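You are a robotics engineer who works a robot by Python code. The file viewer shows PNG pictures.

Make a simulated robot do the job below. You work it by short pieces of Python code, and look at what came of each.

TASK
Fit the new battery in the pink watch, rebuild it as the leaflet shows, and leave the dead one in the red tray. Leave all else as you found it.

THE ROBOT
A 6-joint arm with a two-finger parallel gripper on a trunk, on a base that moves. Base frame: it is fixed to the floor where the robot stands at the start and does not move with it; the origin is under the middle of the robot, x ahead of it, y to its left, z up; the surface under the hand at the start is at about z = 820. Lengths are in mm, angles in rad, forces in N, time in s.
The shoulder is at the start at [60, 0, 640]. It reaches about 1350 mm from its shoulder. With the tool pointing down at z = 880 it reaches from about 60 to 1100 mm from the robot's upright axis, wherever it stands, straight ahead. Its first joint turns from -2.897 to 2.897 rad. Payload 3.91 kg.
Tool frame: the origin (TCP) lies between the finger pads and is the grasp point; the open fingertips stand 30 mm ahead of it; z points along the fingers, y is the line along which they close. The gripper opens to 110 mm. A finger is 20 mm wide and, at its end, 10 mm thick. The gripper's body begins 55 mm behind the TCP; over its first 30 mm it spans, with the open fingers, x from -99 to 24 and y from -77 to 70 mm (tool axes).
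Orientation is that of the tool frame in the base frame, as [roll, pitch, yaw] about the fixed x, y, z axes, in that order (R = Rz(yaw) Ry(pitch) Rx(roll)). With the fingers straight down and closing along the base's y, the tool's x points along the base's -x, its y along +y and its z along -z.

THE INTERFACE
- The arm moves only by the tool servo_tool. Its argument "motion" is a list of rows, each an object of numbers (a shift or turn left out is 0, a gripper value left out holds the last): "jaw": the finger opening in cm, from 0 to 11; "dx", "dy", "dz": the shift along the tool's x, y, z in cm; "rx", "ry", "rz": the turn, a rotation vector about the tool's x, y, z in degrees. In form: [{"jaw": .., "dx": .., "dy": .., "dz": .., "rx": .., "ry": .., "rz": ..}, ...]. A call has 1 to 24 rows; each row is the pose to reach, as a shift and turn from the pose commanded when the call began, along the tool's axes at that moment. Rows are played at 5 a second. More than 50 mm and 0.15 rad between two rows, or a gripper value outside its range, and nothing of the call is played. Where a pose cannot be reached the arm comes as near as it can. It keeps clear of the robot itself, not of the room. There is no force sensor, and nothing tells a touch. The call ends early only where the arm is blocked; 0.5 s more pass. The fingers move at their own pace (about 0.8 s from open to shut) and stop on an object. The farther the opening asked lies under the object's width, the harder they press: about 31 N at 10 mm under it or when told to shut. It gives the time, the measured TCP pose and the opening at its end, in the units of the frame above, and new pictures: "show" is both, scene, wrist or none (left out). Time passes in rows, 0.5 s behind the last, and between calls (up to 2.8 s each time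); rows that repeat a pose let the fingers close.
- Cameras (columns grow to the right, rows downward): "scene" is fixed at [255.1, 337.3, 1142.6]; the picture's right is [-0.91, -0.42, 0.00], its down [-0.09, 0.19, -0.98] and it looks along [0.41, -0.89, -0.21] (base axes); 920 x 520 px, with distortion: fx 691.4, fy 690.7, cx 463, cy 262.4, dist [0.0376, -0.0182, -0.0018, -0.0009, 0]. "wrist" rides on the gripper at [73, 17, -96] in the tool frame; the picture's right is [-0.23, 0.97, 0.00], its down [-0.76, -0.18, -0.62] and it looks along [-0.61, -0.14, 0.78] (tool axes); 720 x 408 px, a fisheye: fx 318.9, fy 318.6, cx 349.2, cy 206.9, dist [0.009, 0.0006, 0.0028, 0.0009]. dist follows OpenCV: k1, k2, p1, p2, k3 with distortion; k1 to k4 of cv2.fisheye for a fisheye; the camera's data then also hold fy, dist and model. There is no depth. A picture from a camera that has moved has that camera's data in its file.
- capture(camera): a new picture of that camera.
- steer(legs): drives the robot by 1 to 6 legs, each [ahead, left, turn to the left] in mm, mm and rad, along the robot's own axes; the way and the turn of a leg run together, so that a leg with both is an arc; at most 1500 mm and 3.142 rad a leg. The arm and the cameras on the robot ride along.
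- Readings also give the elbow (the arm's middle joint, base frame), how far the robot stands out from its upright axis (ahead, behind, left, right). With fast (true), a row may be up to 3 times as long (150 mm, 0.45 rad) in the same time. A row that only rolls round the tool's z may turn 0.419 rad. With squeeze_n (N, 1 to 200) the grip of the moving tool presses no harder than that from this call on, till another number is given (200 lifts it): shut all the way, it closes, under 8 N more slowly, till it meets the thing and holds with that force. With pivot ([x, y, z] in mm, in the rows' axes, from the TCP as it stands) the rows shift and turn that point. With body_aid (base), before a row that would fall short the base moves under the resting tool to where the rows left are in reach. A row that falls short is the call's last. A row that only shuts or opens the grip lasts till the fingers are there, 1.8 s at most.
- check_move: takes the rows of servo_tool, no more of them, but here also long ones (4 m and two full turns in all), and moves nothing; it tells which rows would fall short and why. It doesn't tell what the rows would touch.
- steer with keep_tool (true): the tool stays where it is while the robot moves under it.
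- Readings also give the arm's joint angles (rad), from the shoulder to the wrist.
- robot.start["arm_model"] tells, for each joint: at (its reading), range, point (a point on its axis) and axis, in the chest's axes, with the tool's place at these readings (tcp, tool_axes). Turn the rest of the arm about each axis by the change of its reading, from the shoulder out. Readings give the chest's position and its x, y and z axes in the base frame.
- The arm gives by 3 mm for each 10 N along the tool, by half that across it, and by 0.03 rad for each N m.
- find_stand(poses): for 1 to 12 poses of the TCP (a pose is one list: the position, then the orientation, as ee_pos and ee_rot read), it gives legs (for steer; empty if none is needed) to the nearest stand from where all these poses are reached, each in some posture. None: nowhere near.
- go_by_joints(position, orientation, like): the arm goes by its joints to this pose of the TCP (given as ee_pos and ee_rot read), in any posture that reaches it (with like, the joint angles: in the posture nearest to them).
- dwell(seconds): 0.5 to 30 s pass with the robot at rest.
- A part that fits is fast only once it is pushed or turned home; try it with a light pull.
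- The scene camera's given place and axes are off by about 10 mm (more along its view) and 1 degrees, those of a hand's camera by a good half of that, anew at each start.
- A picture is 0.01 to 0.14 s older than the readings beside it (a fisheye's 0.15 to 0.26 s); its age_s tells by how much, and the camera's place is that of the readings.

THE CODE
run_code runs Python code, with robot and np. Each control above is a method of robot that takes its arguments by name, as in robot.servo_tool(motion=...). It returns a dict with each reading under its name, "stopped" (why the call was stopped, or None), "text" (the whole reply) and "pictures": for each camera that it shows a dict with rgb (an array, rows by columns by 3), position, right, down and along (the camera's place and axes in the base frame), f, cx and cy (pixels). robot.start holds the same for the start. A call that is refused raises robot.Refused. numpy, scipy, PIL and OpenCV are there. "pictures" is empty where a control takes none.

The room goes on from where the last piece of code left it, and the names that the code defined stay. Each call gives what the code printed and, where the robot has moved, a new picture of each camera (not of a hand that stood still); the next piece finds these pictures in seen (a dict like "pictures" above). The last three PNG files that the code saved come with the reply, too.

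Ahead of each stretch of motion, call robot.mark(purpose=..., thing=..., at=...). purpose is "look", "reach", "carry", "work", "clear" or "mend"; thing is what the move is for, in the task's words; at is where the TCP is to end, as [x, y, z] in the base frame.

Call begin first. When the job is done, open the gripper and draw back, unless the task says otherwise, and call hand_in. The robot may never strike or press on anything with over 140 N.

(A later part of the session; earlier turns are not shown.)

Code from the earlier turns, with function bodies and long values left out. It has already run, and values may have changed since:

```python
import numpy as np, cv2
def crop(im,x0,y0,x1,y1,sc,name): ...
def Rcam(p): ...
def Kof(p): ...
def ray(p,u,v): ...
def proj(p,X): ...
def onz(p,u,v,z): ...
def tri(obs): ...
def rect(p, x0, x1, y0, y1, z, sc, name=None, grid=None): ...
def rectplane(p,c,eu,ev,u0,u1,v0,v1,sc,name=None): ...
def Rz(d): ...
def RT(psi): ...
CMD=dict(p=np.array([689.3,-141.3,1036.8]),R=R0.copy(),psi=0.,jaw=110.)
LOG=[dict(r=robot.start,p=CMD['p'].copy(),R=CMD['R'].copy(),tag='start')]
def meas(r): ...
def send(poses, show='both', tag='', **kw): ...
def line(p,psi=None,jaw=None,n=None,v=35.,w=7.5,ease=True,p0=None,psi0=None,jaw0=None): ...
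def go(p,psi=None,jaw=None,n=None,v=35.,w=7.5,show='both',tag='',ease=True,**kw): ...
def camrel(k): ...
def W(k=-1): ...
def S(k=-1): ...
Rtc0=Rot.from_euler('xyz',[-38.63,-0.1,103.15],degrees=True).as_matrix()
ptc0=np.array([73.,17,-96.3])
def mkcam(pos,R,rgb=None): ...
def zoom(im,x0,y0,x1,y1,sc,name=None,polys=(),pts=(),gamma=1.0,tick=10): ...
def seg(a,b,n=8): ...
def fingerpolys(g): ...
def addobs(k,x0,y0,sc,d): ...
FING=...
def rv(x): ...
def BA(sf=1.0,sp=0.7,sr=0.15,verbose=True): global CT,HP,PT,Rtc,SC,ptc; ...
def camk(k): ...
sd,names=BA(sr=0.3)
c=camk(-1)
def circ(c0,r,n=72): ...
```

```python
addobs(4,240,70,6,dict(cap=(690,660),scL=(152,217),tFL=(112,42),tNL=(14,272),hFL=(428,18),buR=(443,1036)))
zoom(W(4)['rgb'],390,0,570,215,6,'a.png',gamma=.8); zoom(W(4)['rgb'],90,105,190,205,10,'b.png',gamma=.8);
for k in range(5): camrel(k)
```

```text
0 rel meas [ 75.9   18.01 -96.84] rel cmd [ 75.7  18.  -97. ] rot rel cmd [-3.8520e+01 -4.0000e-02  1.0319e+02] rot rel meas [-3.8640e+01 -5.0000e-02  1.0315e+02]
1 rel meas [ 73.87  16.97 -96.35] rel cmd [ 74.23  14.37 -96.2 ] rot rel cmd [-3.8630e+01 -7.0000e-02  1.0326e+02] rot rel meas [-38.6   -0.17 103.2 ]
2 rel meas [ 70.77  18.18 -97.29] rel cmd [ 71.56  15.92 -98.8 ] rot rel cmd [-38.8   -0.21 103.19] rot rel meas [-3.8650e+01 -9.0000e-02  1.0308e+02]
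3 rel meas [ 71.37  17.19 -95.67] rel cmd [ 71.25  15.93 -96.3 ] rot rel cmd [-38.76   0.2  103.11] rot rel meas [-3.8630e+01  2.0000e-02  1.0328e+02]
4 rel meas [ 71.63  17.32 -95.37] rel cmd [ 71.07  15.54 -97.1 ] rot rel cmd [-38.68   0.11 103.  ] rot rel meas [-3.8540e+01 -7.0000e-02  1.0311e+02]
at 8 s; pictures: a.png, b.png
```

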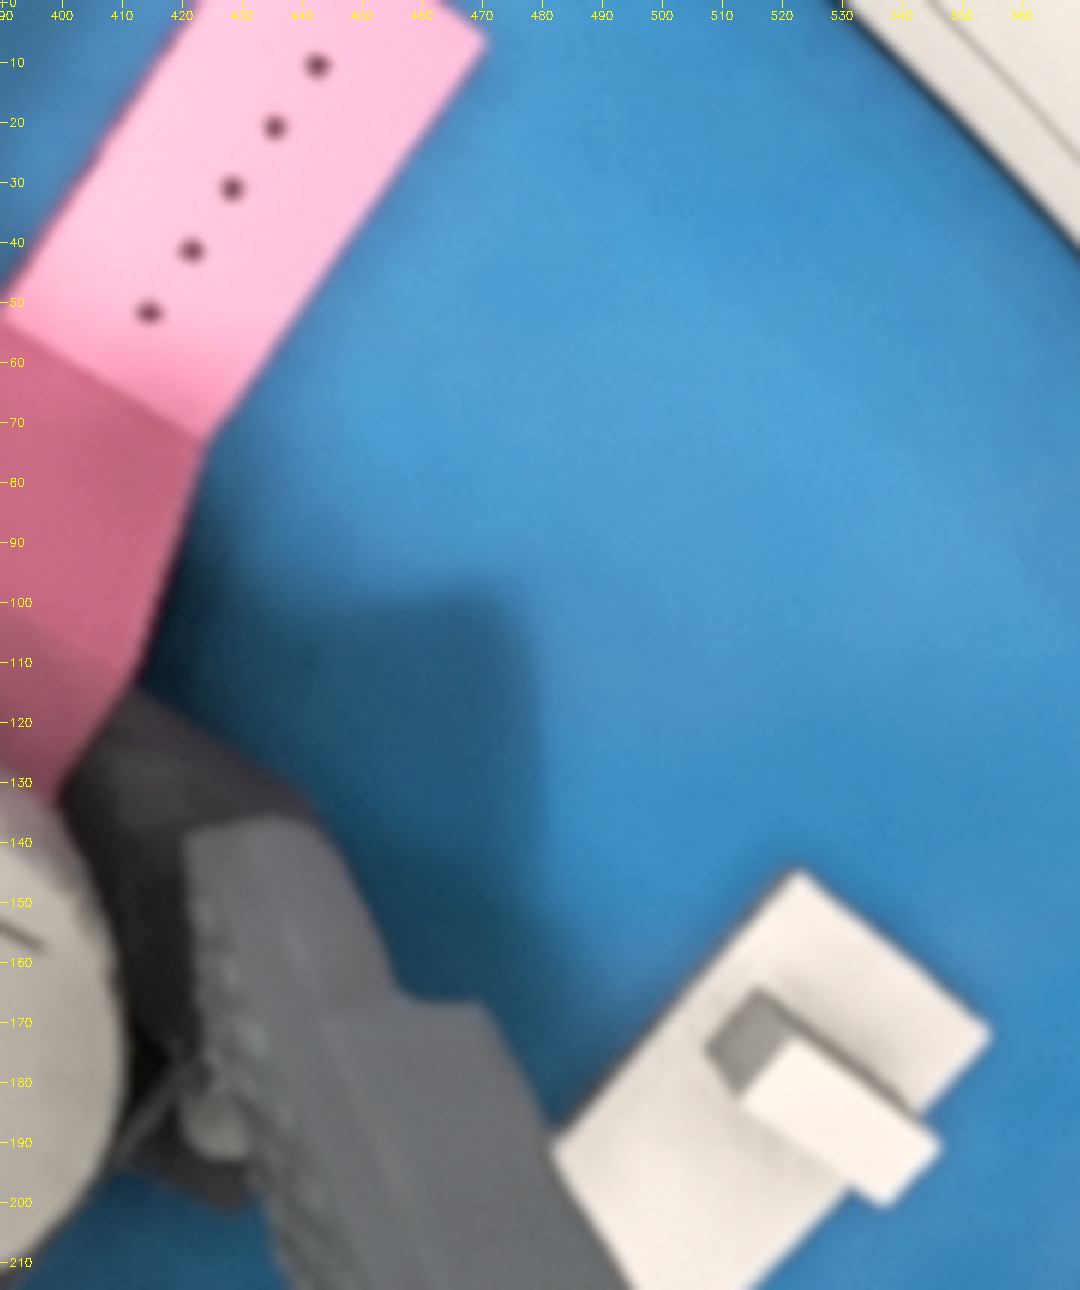

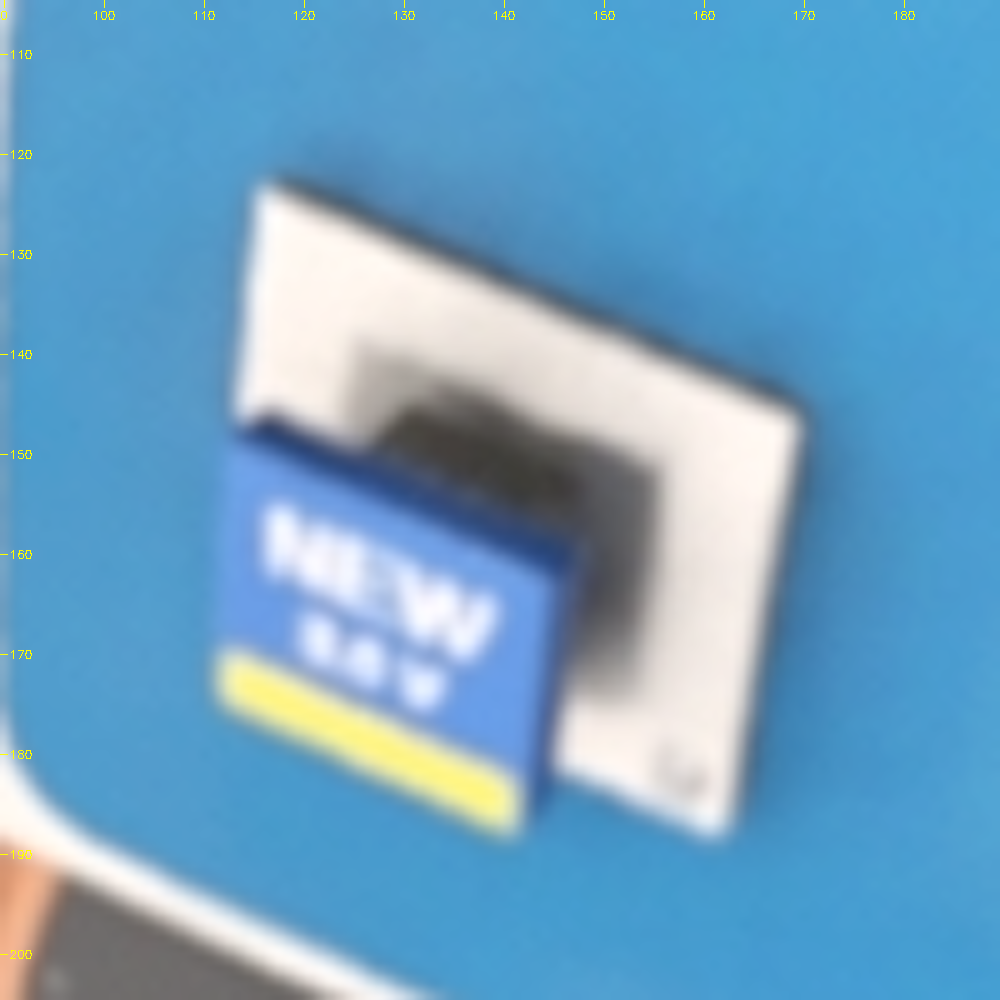

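```python
addobs(4,390,0,6,dict(h1=(149,313),h3=(232,188),h5=(317,65),seR=(490,40),rFL=(798,868),rFR=(994,1033),fFL=(793,1036),fNL=(738,1100),fFR=(945,1147),fNR=(888,1211)))
addobs(4,90,105,10,dict(bFL=(258,180),bFR=(808,415),bNR=(728,843),BFL=(228,435),BFR=(562,575),BNR=(517,842),BNL=(213,702)))
FING+=[([10,32.1,30],(420.3,138.2)),([10,-32.1,30],(283.3,164.2)),([-10,-32.1,30],(296.3,198.5))]
sd,names=BA(sr=0.3,sp=1.2)
for k in range(5):
    p,R=HP[k]; pm,Rm=meas(LOG[k]['r']); wp=W(k)
    pc=wp['position']-(Rcam(wp)@Rtc0.T)@ptc0
    print(k,'BA-cmd',(p-LOG[k]['p']).round(1),'meas-cmd',(pm-LOG[k]['p']).round(1),'camrep-cmd',(pc-LOG[k]['p']).round(1), 'cap in tool',(R.T@(PT['cap']-p)).round(2))
print(PT['cap'])
```

```text
cam [ 5.25 -2.98 -0.94 -0.56 -0.3  -1.07] [0.51 0.59 0.52 0.3  0.32 0.36] scene [-5.6   7.47 -8.49 -0.78  0.05  1.15]
2 [-0.33  1.18  0.26 -0.03  0.31 -0.35] rms 0.38
1 [-1.87 -0.38 -1.84  0.43 -0.34  0.2 ] rms 0.31
0 [ 0.53 -0.23  0.22  0.14  0.1  -0.49] rms 0.24
3 [ 0.98  0.11 -0.48 -0.27  0.04  1.22] rms 0.19
4 [ 0.31 -0.59  2.04  0.11  0.06 -0.18] rms 0.34
fing [[0.1, 0.1], [-0.1, 0.7], [0.1, -0.9], [-0.6, 0.0], [0.1, 0.0], [0.1, 0.3], [0.2, -1.4], [-0.5, 1.0], [0.0, 0.2], [0.5, 0.8], [0.5, -0.5]]
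0 BA-cmd [ 0.5 -0.2  0.2] meas-cmd [0. 0. 0.] camrep-cmd [-2.9  1.1  0.6] cap in tool [ 115.63 -297.45  187.73]
1 BA-cmd [-1.9 -0.4 -1.8] meas-cmd [-2.1 -1.4 -0.1] camrep-cmd [-2.9 -0.8 -0.1] cap in tool [-54.55 -95.71 143.6 ]
2 BA-cmd [-0.3  1.2  0.3] meas-cmd [-2.4  1.3  1.7] camrep-cmd [-1.8 -1.2  2.7] cap in tool [-24.71   1.76 101.29]
3 BA-cmd [ 1.   0.1 -0.5] meas-cmd [-0.7  0.6  0.8] camrep-cmd [-2.2 -0.2  0.2] cap in tool [-1.41 -1.04 52.52]
4 BA-cmd [ 0.3 -0.6  2. ] meas-cmd [-1.3  1.   1.9] camrep-cmd [-2.3  0.1  0.9] cap in tool [ 0.16 -0.49 21.04]
[ 572.57473939 -438.15438705  848.9944401 ]
at 8 s; pictures: none, as the robot has not moved
```

```python
p=CMD['p']+[0.1,-0.3,-2]
r=send([(p,CMD['R'],56),(p,CMD['R'],0)],tag='cap grip')
robot.mark(purpose='work',thing="the watch's back",at=p.tolist())
r=go(p+[0,0,0.4],-70,tag='turn1',w=7.5)
zoom(W(5)['rgb'],240,70,480,280,5,'a.png',gamma=.8,tick=20); zoom(W(6)['rgb'],200,30,520,280,4,'b.png',gamma=.8,tick=20);
zoom(S()['rgb'],440,300,560,400,9,'c.png');
```

```text
5 cap grip t 13.4 pos [ 571.1 -437.6  869.4] err [-1.3  0.8  3.4] rot err [-0.35 -0.13  1.08] grip 50.5 j7 2.065 stop None
6 turn1 t 16.4 pos [ 572.  -437.7  869.6] err [-0.4  0.7  3.2] rot err [-0.14 -0.45  0.07] grip 49.0 j7 0.511 stop None
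at 16 s; pictures: scene, wrist, a.png, b.png, c.png
```

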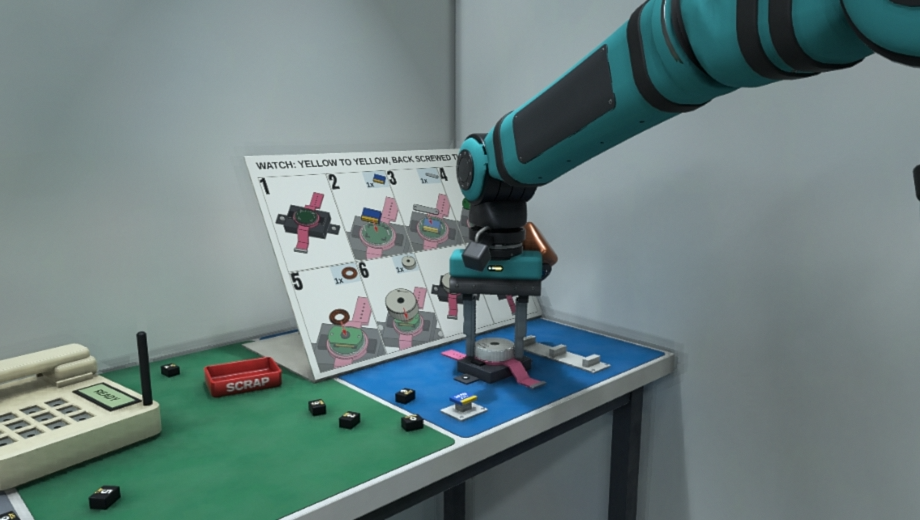

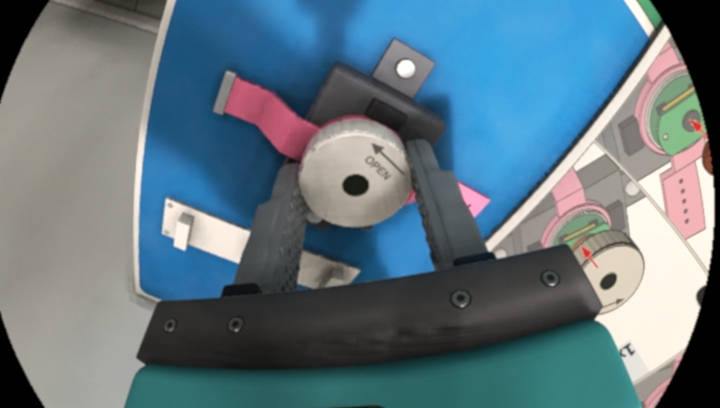

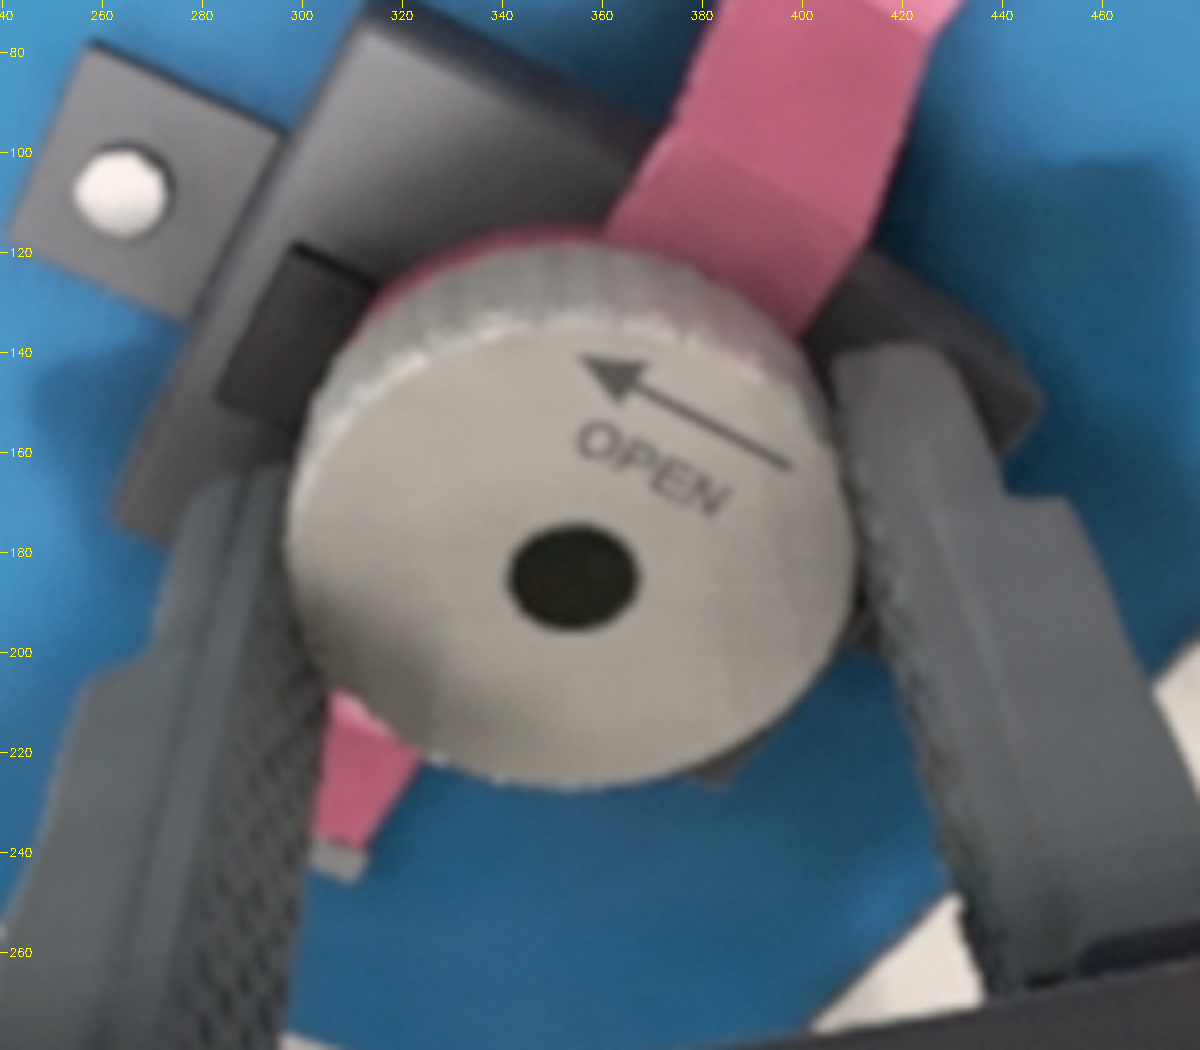

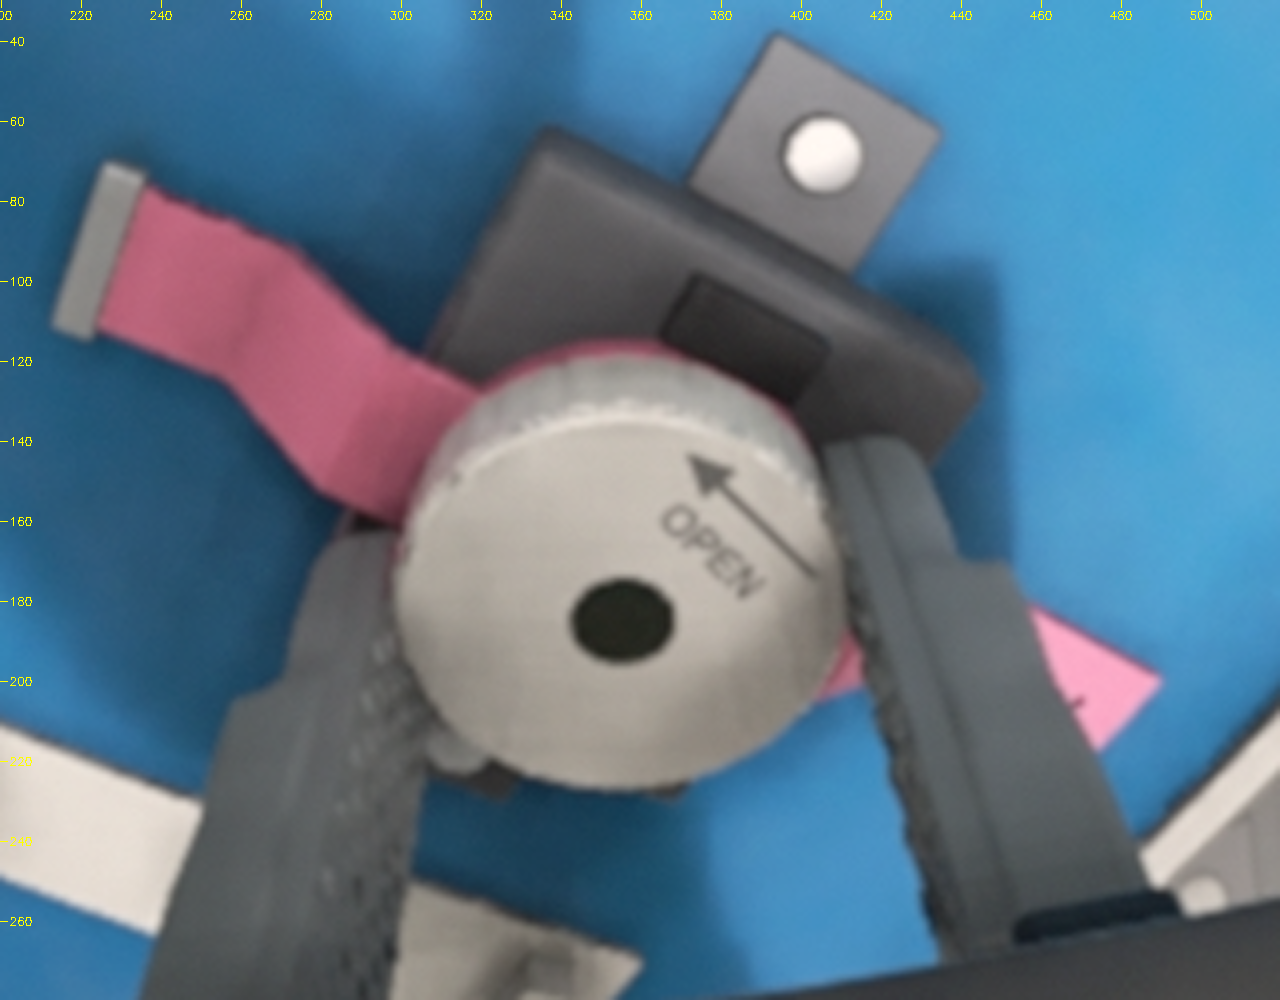

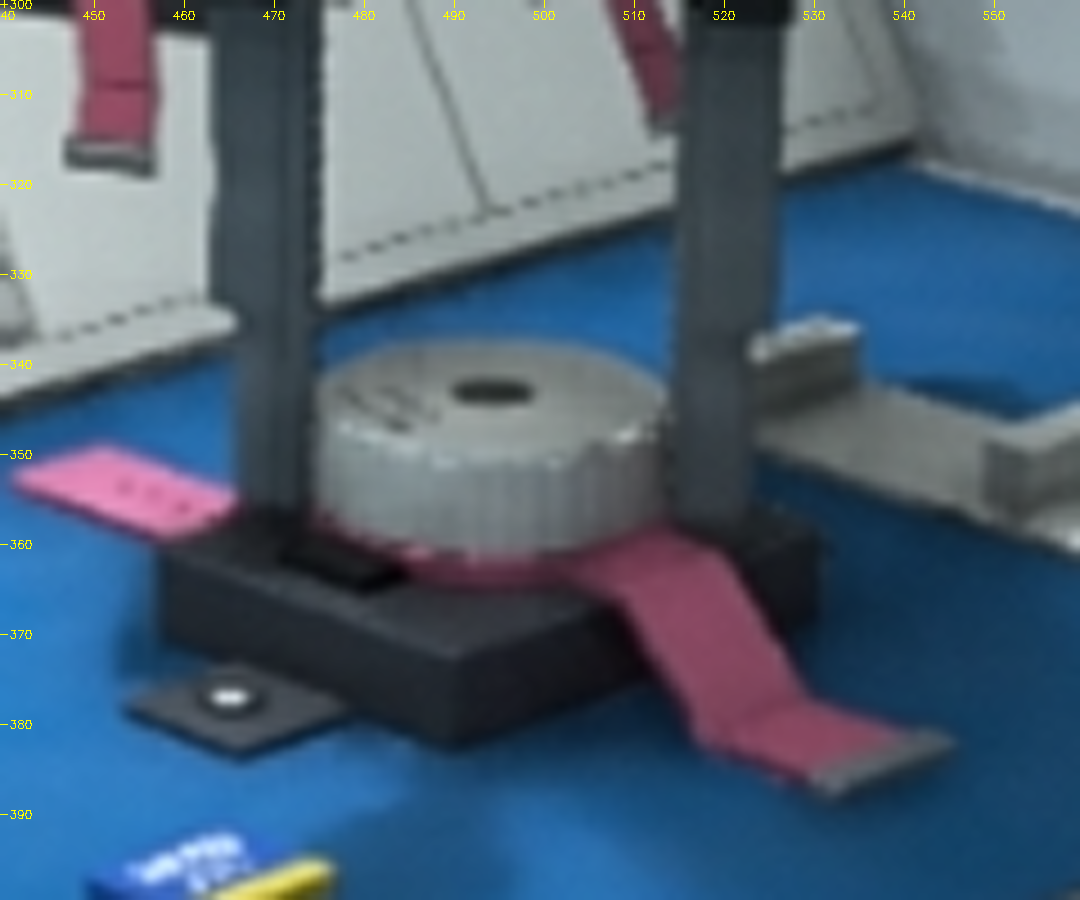

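```python
r=go(CMD['p']+[0,0,2.0],30,tag='turn2',w=7.5)
zoom(W()['rgb'],200,30,520,280,4,'b.png',gamma=.8,tick=20);
zoom(S()['rgb'],440,300,560,400,9,'c.png');
```

```text
7 turn2 t 19.7 pos [ 570.7 -437.   870.3] err [-1.7  1.4  1.9] rot err [ 0.16 -0.1  -0.57] grip 49.2 j7 -1.227 stop None
at 20 s; pictures: scene, wrist, b.png, c.png
```

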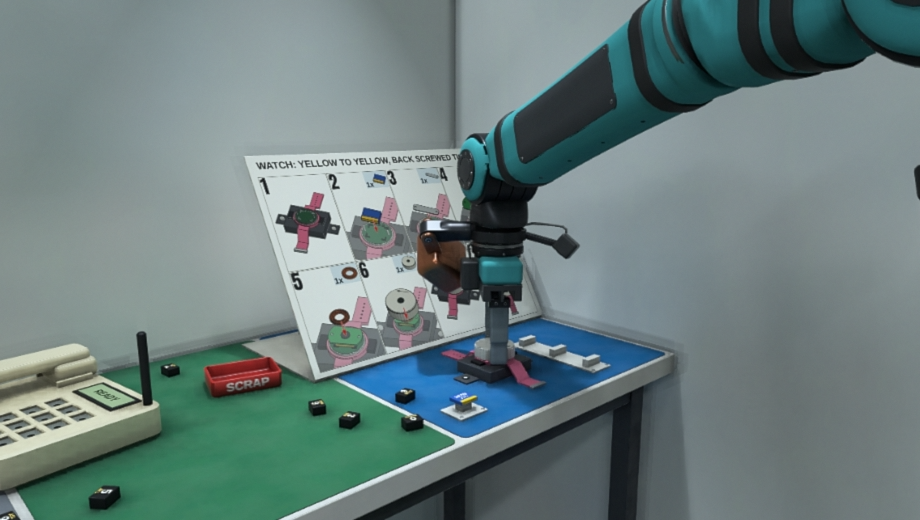

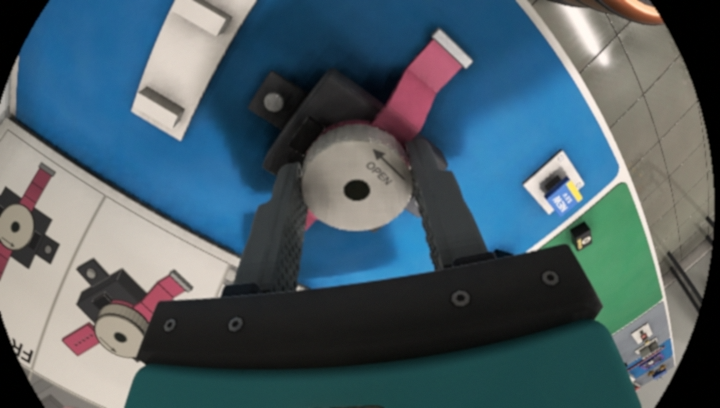

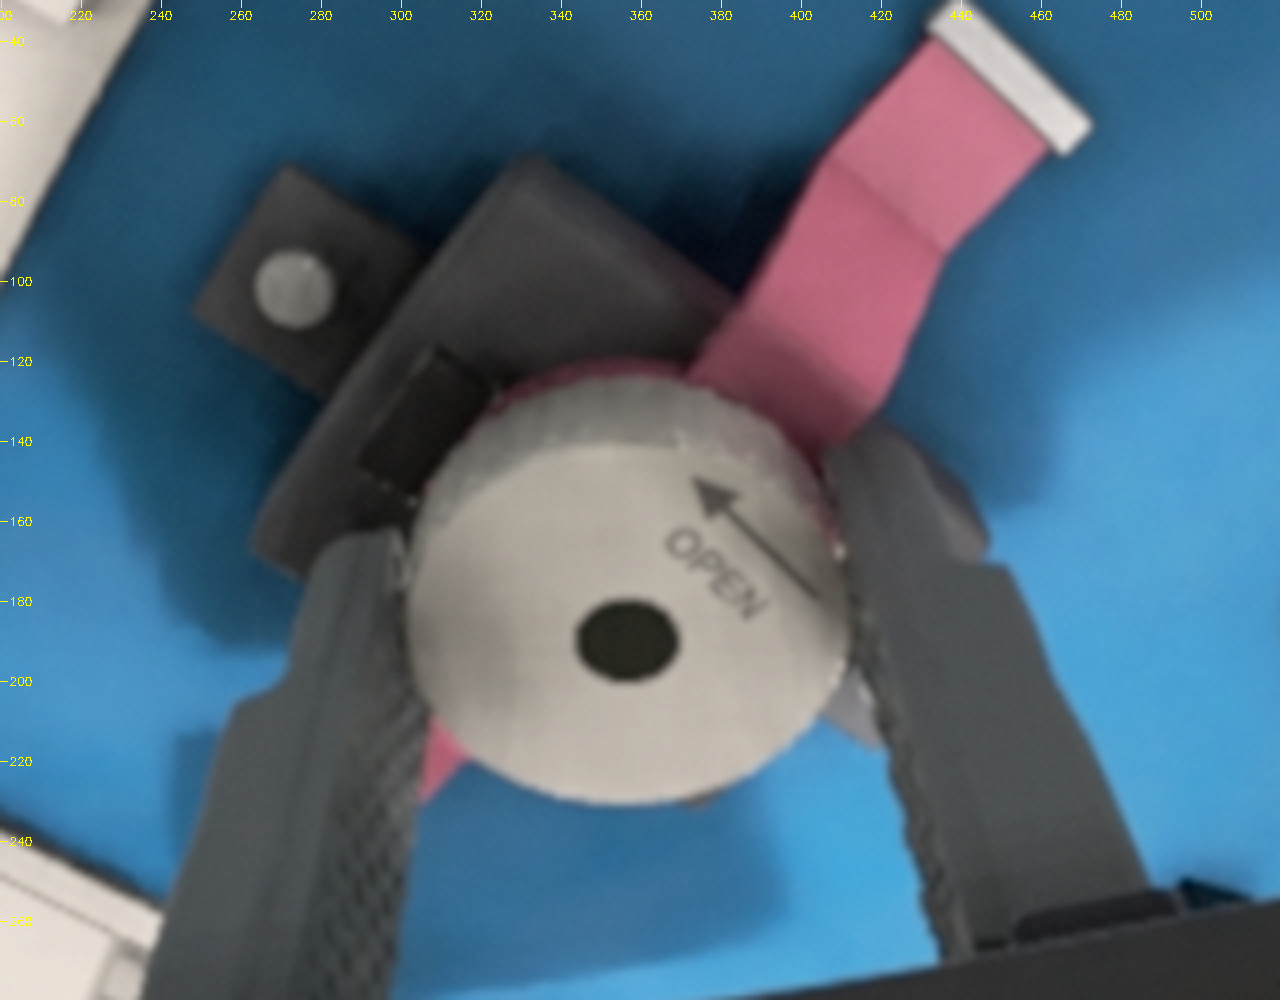

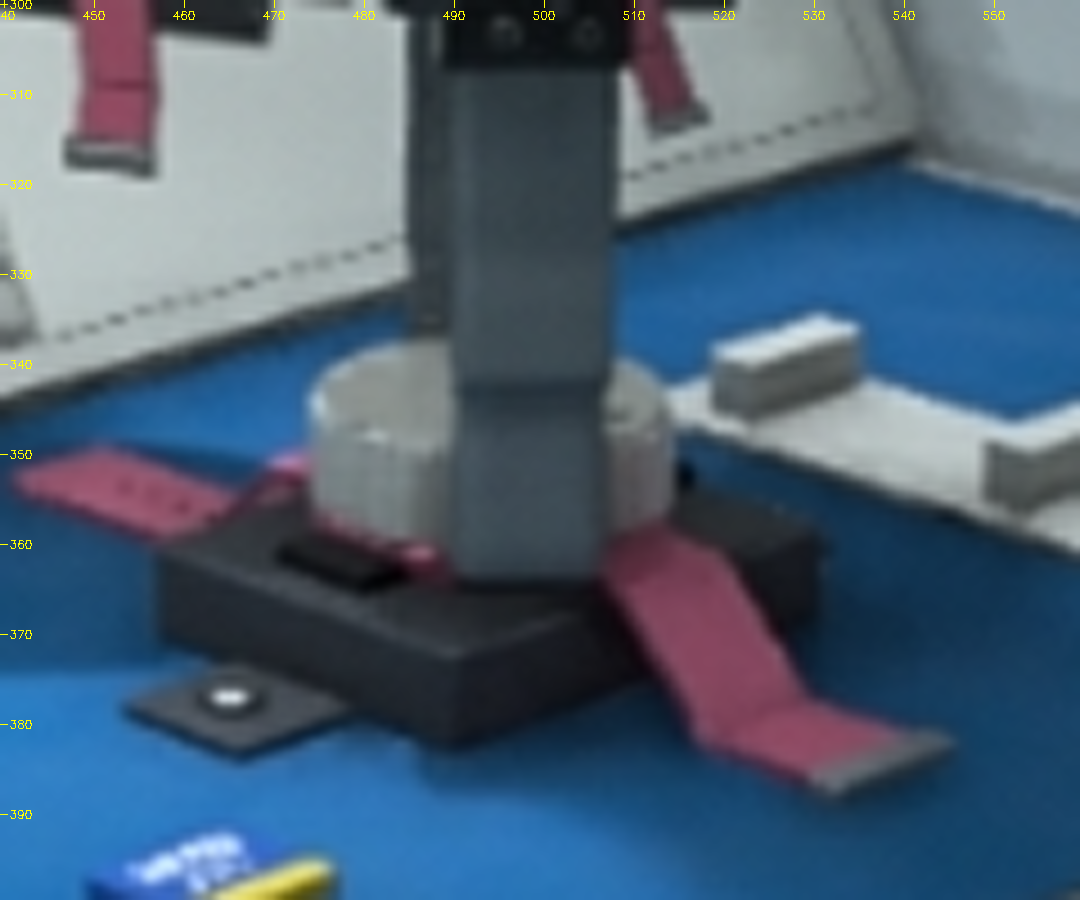

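```python
addobs(5,240,70,5,dict(scL=(121,192),tFL=(91,42),tNL=(6,237),hNL=(108,523),hFL=(365,32),hFR=(1045,405),buR=(356,884)))
addobs(6,200,30,4,dict(scL=(823,154),tNL=(775,32),tFL=(944,133),hNL=(538,147),hFL=(984,392),buL=(106,161),buR=(50,327),seL=(1162,682)))
addobs(7,200,30,4,dict(scR=(294,289),tNR=(289,165),tFR=(191,311),hNR=(517,178),hFR=(247,548),buL=(1095,126)))
zoom(W(6)['rgb'],140,180,380,300,6,'a.png',gamma=.8); zoom(W(7)['rgb'],120,0,270,150,7,'b.png',gamma=.8); zoom(W(7)['rgb'],500,130,610,240,9,'c.png',gamma=.8);
```

```text
at 20 s; pictures: a.png, b.png, c.png
```

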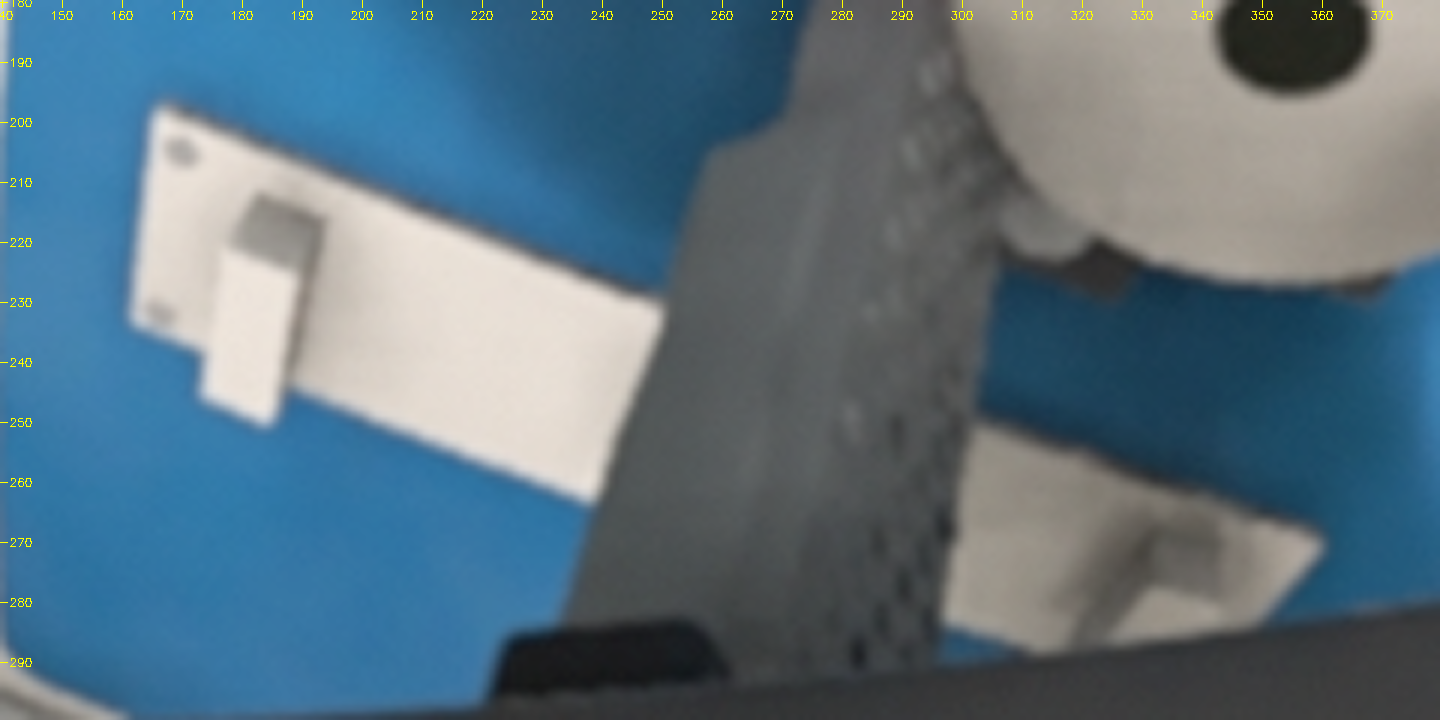

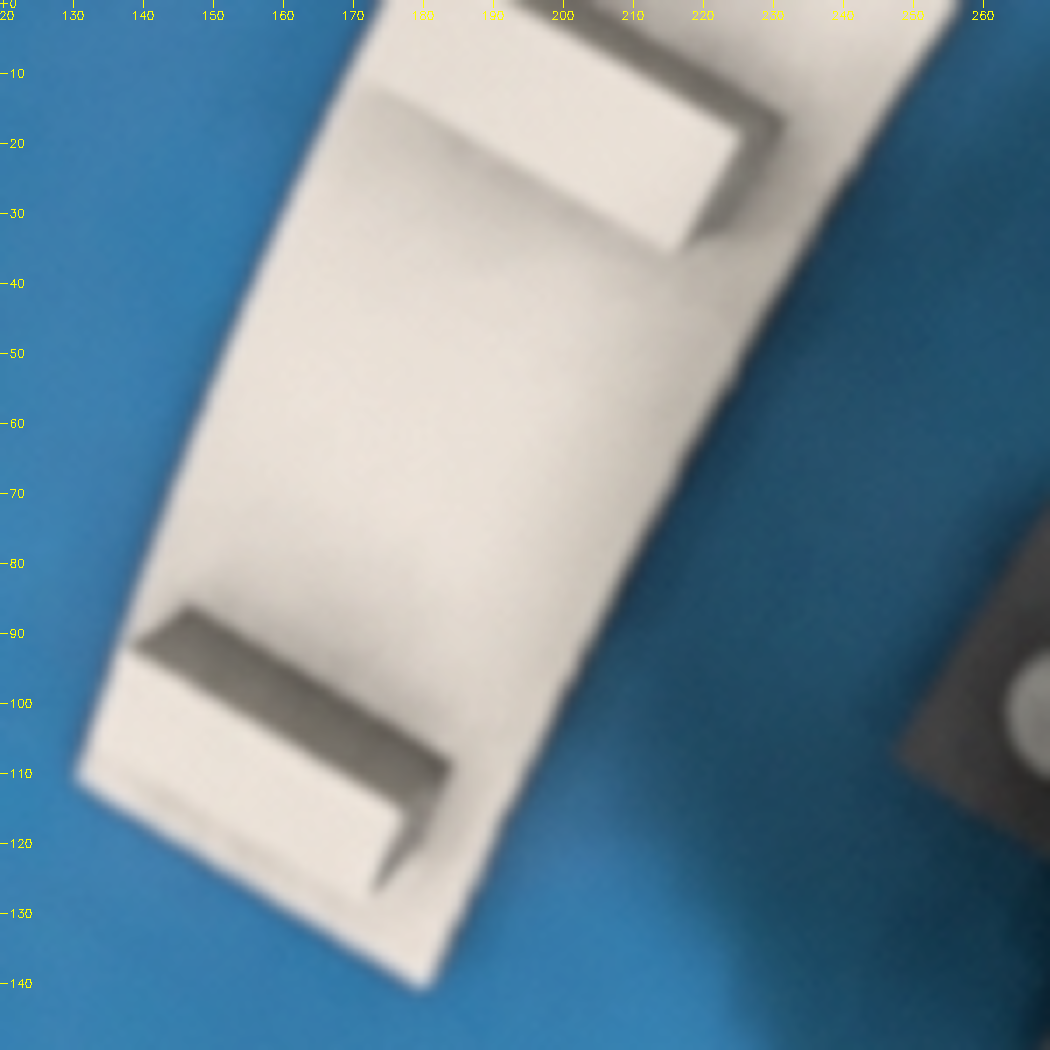

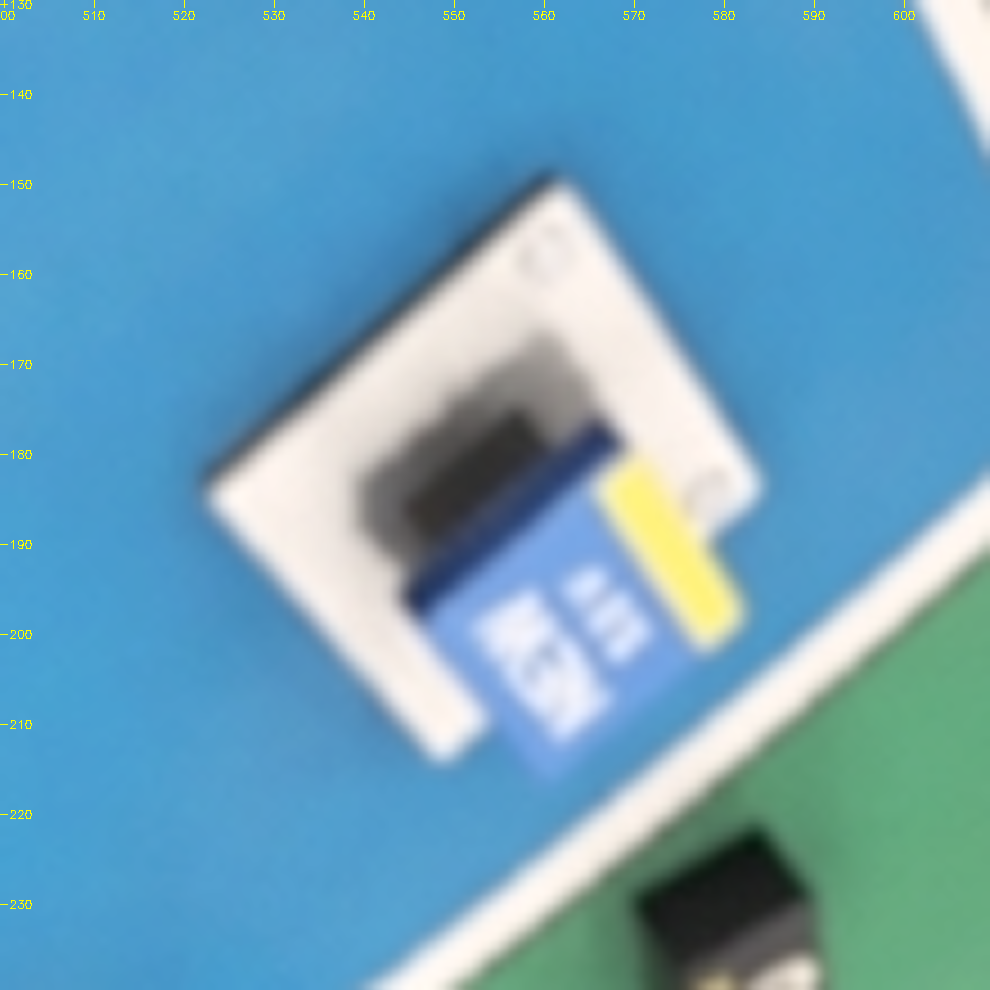

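```python
addobs(6,140,180,6,dict(rNL=(155,102),rNR=(127,326),rFL=(1329,541),nNL=(221,246),nFL=(298,270),nNR=(197,400),nFR=(273,431)))
addobs(7,120,0,7,dict(rFR=(72,779),rFL=(427,995),fNR=(128,650),fNL=(407,815),fFL=(368,900),mNL=(744,133),mFL=(675,258)))
addobs(7,500,130,9,dict(bNR=(563,176),bFR=(203,494),bFL=(441,768),bNL=(768,488),BNR=(637,452),BFR=(425,616),BFL=(551,783),BNL=(748,618)))
sd,names=BA(sr=0.3,sp=1.2)
for k in range(8):
    p,R=HP[k]; pm,Rm=meas(LOG[k]['r']); wp=W(k)
    pc=wp['position']-(Rcam(wp)@Rtc0.T)@ptc0
    print(k,'BA-cmd',(p-LOG[k]['p']).round(1),'meas-cmd',(pm-LOG[k]['p']).round(1),'camrep-cmd',(pc-LOG[k]['p']).round(1), 'cap in tool',(R.T@(PT['cap']-p)).round(2))
print(PT['cap'])
TH=-21.6
for n in PT: print(n,(Rz(TH).T@(PT[n]-[*PT['cap'][:2],0])).round(1))
```

```text
cam [ 5.56 -2.86 -1.09 -0.52 -0.4  -1.04] [0.44 0.49 0.5  0.24 0.26 0.34] scene [ -4.82   4.38 -10.11  -0.96   0.13   1.31]
2 [-0.15  0.82  0.03  0.16  0.31 -0.15] rms 0.42
1 [-1.71 -0.7  -2.02  0.51 -0.38  0.4 ] rms 0.35
0 [ 0.22 -0.53  0.04  0.17  0.11 -0.24] rms 0.28
3 [ 0.87  0.32 -0.75 -0.19  0.08  1.37] rms 0.25
4 [ 0.17 -0.34  1.93  0.15  0.1  -0.04] rms 0.28
5 [ 1.06  0.02  0.83 -0.03 -0.06  1.9 ] rms 0.47
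6 [ 0.76  1.12  0.67 -0.29 -0.2  -1.91] rms 0.29
7 [-2.07 -0.62 -0.7  -0.12  0.21 -2.59] rms 0.36
fing [[0.3, 0.2], [0.0, 0.7], [-0.0, -0.8], [-0.8, 0.1], [0.3, 0.1], [0.3, 0.3], [-0.1, -1.2], [-0.7, 1.1], [-0.1, 0.3], [0.6, 0.9], [0.6, -0.5]]
0 BA-cmd [ 0.2 -0.5  0. ] meas-cmd [0. 0. 0.] camrep-cmd [-2.9  1.1  0.6] cap in tool [ 115.6  -296.57  186.75]
1 BA-cmd [-1.7 -0.7 -2. ] meas-cmd [-2.1 -1.4 -0.1] camrep-cmd [-2.9 -0.8 -0.1] cap in tool [-54.09 -95.29 142.59]
2 BA-cmd [-0.1  0.8  0. ] meas-cmd [-2.4  1.3  1.7] camrep-cmd [-1.8 -1.2  2.7] cap in tool [-24.14   1.83 100.28]
3 BA-cmd [ 0.9  0.3 -0.8] meas-cmd [-0.7  0.6  0.8] camrep-cmd [-2.2 -0.2  0.2] cap in tool [-0.84 -0.92 51.52]
4 BA-cmd [ 0.2 -0.3  1.9] meas-cmd [-1.3  1.   1.9] camrep-cmd [-2.3  0.1  0.9] cap in tool [ 0.74 -0.36 20.2 ]
5 BA-cmd [1.1 0.  0.8] meas-cmd [-1.3  0.8  3.4] camrep-cmd [-2.3  0.3  2.6] cap in tool [-0.21 -0.69 17.1 ]
6 BA-cmd [0.8 1.1 0.7] meas-cmd [-0.4  0.7  3.2] camrep-cmd [-0.6 -0.6  3.3] cap in tool [-0.4  -0.32 17.35]
7 BA-cmd [-2.1 -0.6 -0.7] meas-cmd [-1.7  1.4  1.9] camrep-cmd [-1.7  0.8  0.5] cap in tool [-2.99 -0.23 17.96]
[ 573.02171237 -437.8126479   849.72951139]
BFL [-55.7 127.1 831. ]
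BFR [-55.4 103.7 830.1]
BNL [-75.  126.9 832. ]
BNR [-75.2 103.9 831.9]
bFL [-49.  135.9 816.3]
bFR [-48.9  95.1 816.3]
bNR [-83.6  95.2 816.5]
buL [-76.1  12.3 816.8]
buR [-76.2 -12.3 816.5]
cap [  0.    0.  849.7]
fFL [ 39.3 -89.8 825.9]
fFR [  40.  -115.6  827.2]
fNL [ 30.8 -89.6 826. ]
fNR [  30.5 -115.7  827. ]
h1 [ 5.820e+01 -2.000e-01  8.162e+02]
h3 [ 7.030e+01 -1.000e-01  8.161e+02]
h5 [ 8.250e+01 -2.000e-01  8.158e+02]
hFL [ 29.1  37.6 828.6]
hFR [ 29.6 -37.8 828.3]
hNL [-29.9  37.6 828.4]
hNR [-29.6 -37.7 828.6]
mFL [-15.4 -89.7 825.6]
mFR [ -15.2 -115.4  827.5]
mNL [-24.8 -89.8 825.5]
mNR [ -24.7 -115.5  827.3]
nFL [-70.8 -88.3 826.6]
nFR [ -70.1 -114.5  828.1]
nNL [-79.3 -88.7 827. ]
nNR [ -79.6 -114.6  828.2]
rFL [ 51.6 -84.3 815.8]
rFR [  51.5 -121.5  815.9]
rNL [-93.5 -83.9 815.6]
rNR [ -93.4 -120.6  817.1]
scL [-2.000e-01  5.050e+01  8.184e+02]
scR [  0.  -50.5 818.8]
seL [ 92.8  10.1 815.4]
seR [ 92.4 -10.  816.9]
tFL [ 11.6  59.9 815.4]
tNL [-11.7  60.  815.5]
at 20 s; pictures: none, as the robot has not moved
```

```python
def onaxis(c,u,v,xy):
    d=ray(c,u,v); o=c['position']; t=((np.array(xy)-o[:2])@d[:2])/(d[:2]@d[:2]); X=o+t*d; return X, np.linalg.norm(X[:2]-xy)
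def darkcen(im,u,v,r=18,thr=90):
    g=im.mean(2); y,x=np.mgrid[:g.shape[0],:g.shape[1]]; m=((x-u)**2+(y-v)**2<r*r); hi=np.percentile(g[m],90); lo=np.percentile(g[m],5)
    w=np.clip((hi-(hi-lo)*.2-g)/((hi-lo)*.6),0,1)*m; return (w*x).sum()/w.sum(),(w*y).sum()/w.sum(),w.sum()
for k,(u,v) in {3:(353,150),4:(355,180),5:(354,185),6:(355,185),7:(356,190)}.items():
    u,v,a=darkcen(W(k)['rgb'],u,v); print(k,round(u,2),round(v,2),round(a),onaxis(camk(k),u,v,PT['cap'][:2]))
for k in (0,1,2,3,4,5,6,7):
    g=S(k)['rgb'].astype(float)
    print(k, g[333:346,480:484,0].mean(1).round(0), g[354:364,478:482,1].mean(1).round(0))
```

```text
3 352.65 149.68 326 (array([ 573.00291905, -437.70763922,  849.86662844]), np.float64(0.10667713454891183))
4 354.33 179.94 436 (array([ 573.02337768, -437.82283505,  849.75786504]), np.float64(0.010322373296610938))
5 354.17 185.13 449 (array([ 573.02552827, -437.8332825 ,  849.25618193]), np.float64(0.020984465047950554))
6 355.1 184.93 451 (array([ 573.05091549, -437.8081926 ,  849.21561824]), np.float64(0.029541026075888408))
7 356.31 189.72 431 (array([ 573.04032648, -437.86844471,  849.95807762]), np.float64(0.05881980586066546))
0 [ 42.  34.  35.  39.  48. 107. 202. 202. 203. 228. 232. 231. 232.] [130. 129. 124. 116. 102.  70.  48.  40.  42.  34.]
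1 [ 42.  35.  35.  38.  46.  81. 132. 108. 105. 122. 126. 126. 127.] [105. 105. 102.  95.  83.  61.  38.  30.  31.  25.]
2 [ 41.  34.  34.  37.  44.  81. 142. 136. 138. 160. 166. 166. 168.] [141. 141. 134. 128. 113.  82.  49.  32.  32.  28.]
3 [ 52.  40.  34.  37.  44.  80. 140. 128. 126. 143. 148. 147. 146.] [140. 139. 132. 125. 110.  80.  48.  32.  34.  30.]
4 [ 47.  38.  33.  36.  44.  78. 136. 126. 123. 140. 142. 141. 140.] [129. 128. 125. 118. 105.  77.  46.  32.  33.  29.]
5 [ 44.  36.  33.  35.  43.  78. 136. 128. 123. 141. 145. 144. 144.] [134. 131. 127. 120. 104.  76.  47.  32.  32.  28.]
6 [ 30.  26.  33.  36.  44.  63.  86. 101. 110. 115. 110. 122. 122.] [131. 131. 127. 118. 106.  77.  44.  28.  29.  28.]
7 [ 51.  40.  33.  35.  46.  89. 140. 141. 138. 139. 141. 140. 139.] [128. 127. 120. 115.  99.  70.  44.  30.  30.  28.]
at 20 s; pictures: none, as the robot has not moved
```

```python
r=go(CMD['p']+[0.5,0.2,3.0],n=2,tag='pull')
for k in (7,8):
    g=S(k)['rgb'].astype(float)
    print(k, g[333:346,480:484,0].mean(1).round(0), g[354:364,478:482,1].mean(1).round(0))
print(darkcen(W(8)['rgb'],356,188))
zoom(W()['rgb'],200,30,520,280,4,'b.png',gamma=.8,tick=20);
zoom(S()['rgb'],440,300,560,400,9,'c.png');
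```

```text
8 pull t 20.3 pos [ 570.7 -437.   870.3] err [-2.2  1.2 -1.1] rot err [ 0.14 -0.05 -0.4 ] grip 49.2 j7 -1.229 stop None
7 [ 51.  40.  33.  35.  46.  89. 140. 141. 138. 139. 141. 140. 139.] [128. 127. 120. 115.  99.  70.  44.  30.  30.  28.]
8 [ 52.  41.  34.  36.  46.  88. 138. 140. 137. 139. 140. 139. 140.] [128. 126. 120. 116. 100.  70.  45.  30.  31.  28.]
(np.float64(356.2719074569314), np.float64(189.70827965491813), np.float64(431.2375478927203))
at 20 s; pictures: scene, wrist, b.png, c.png
```

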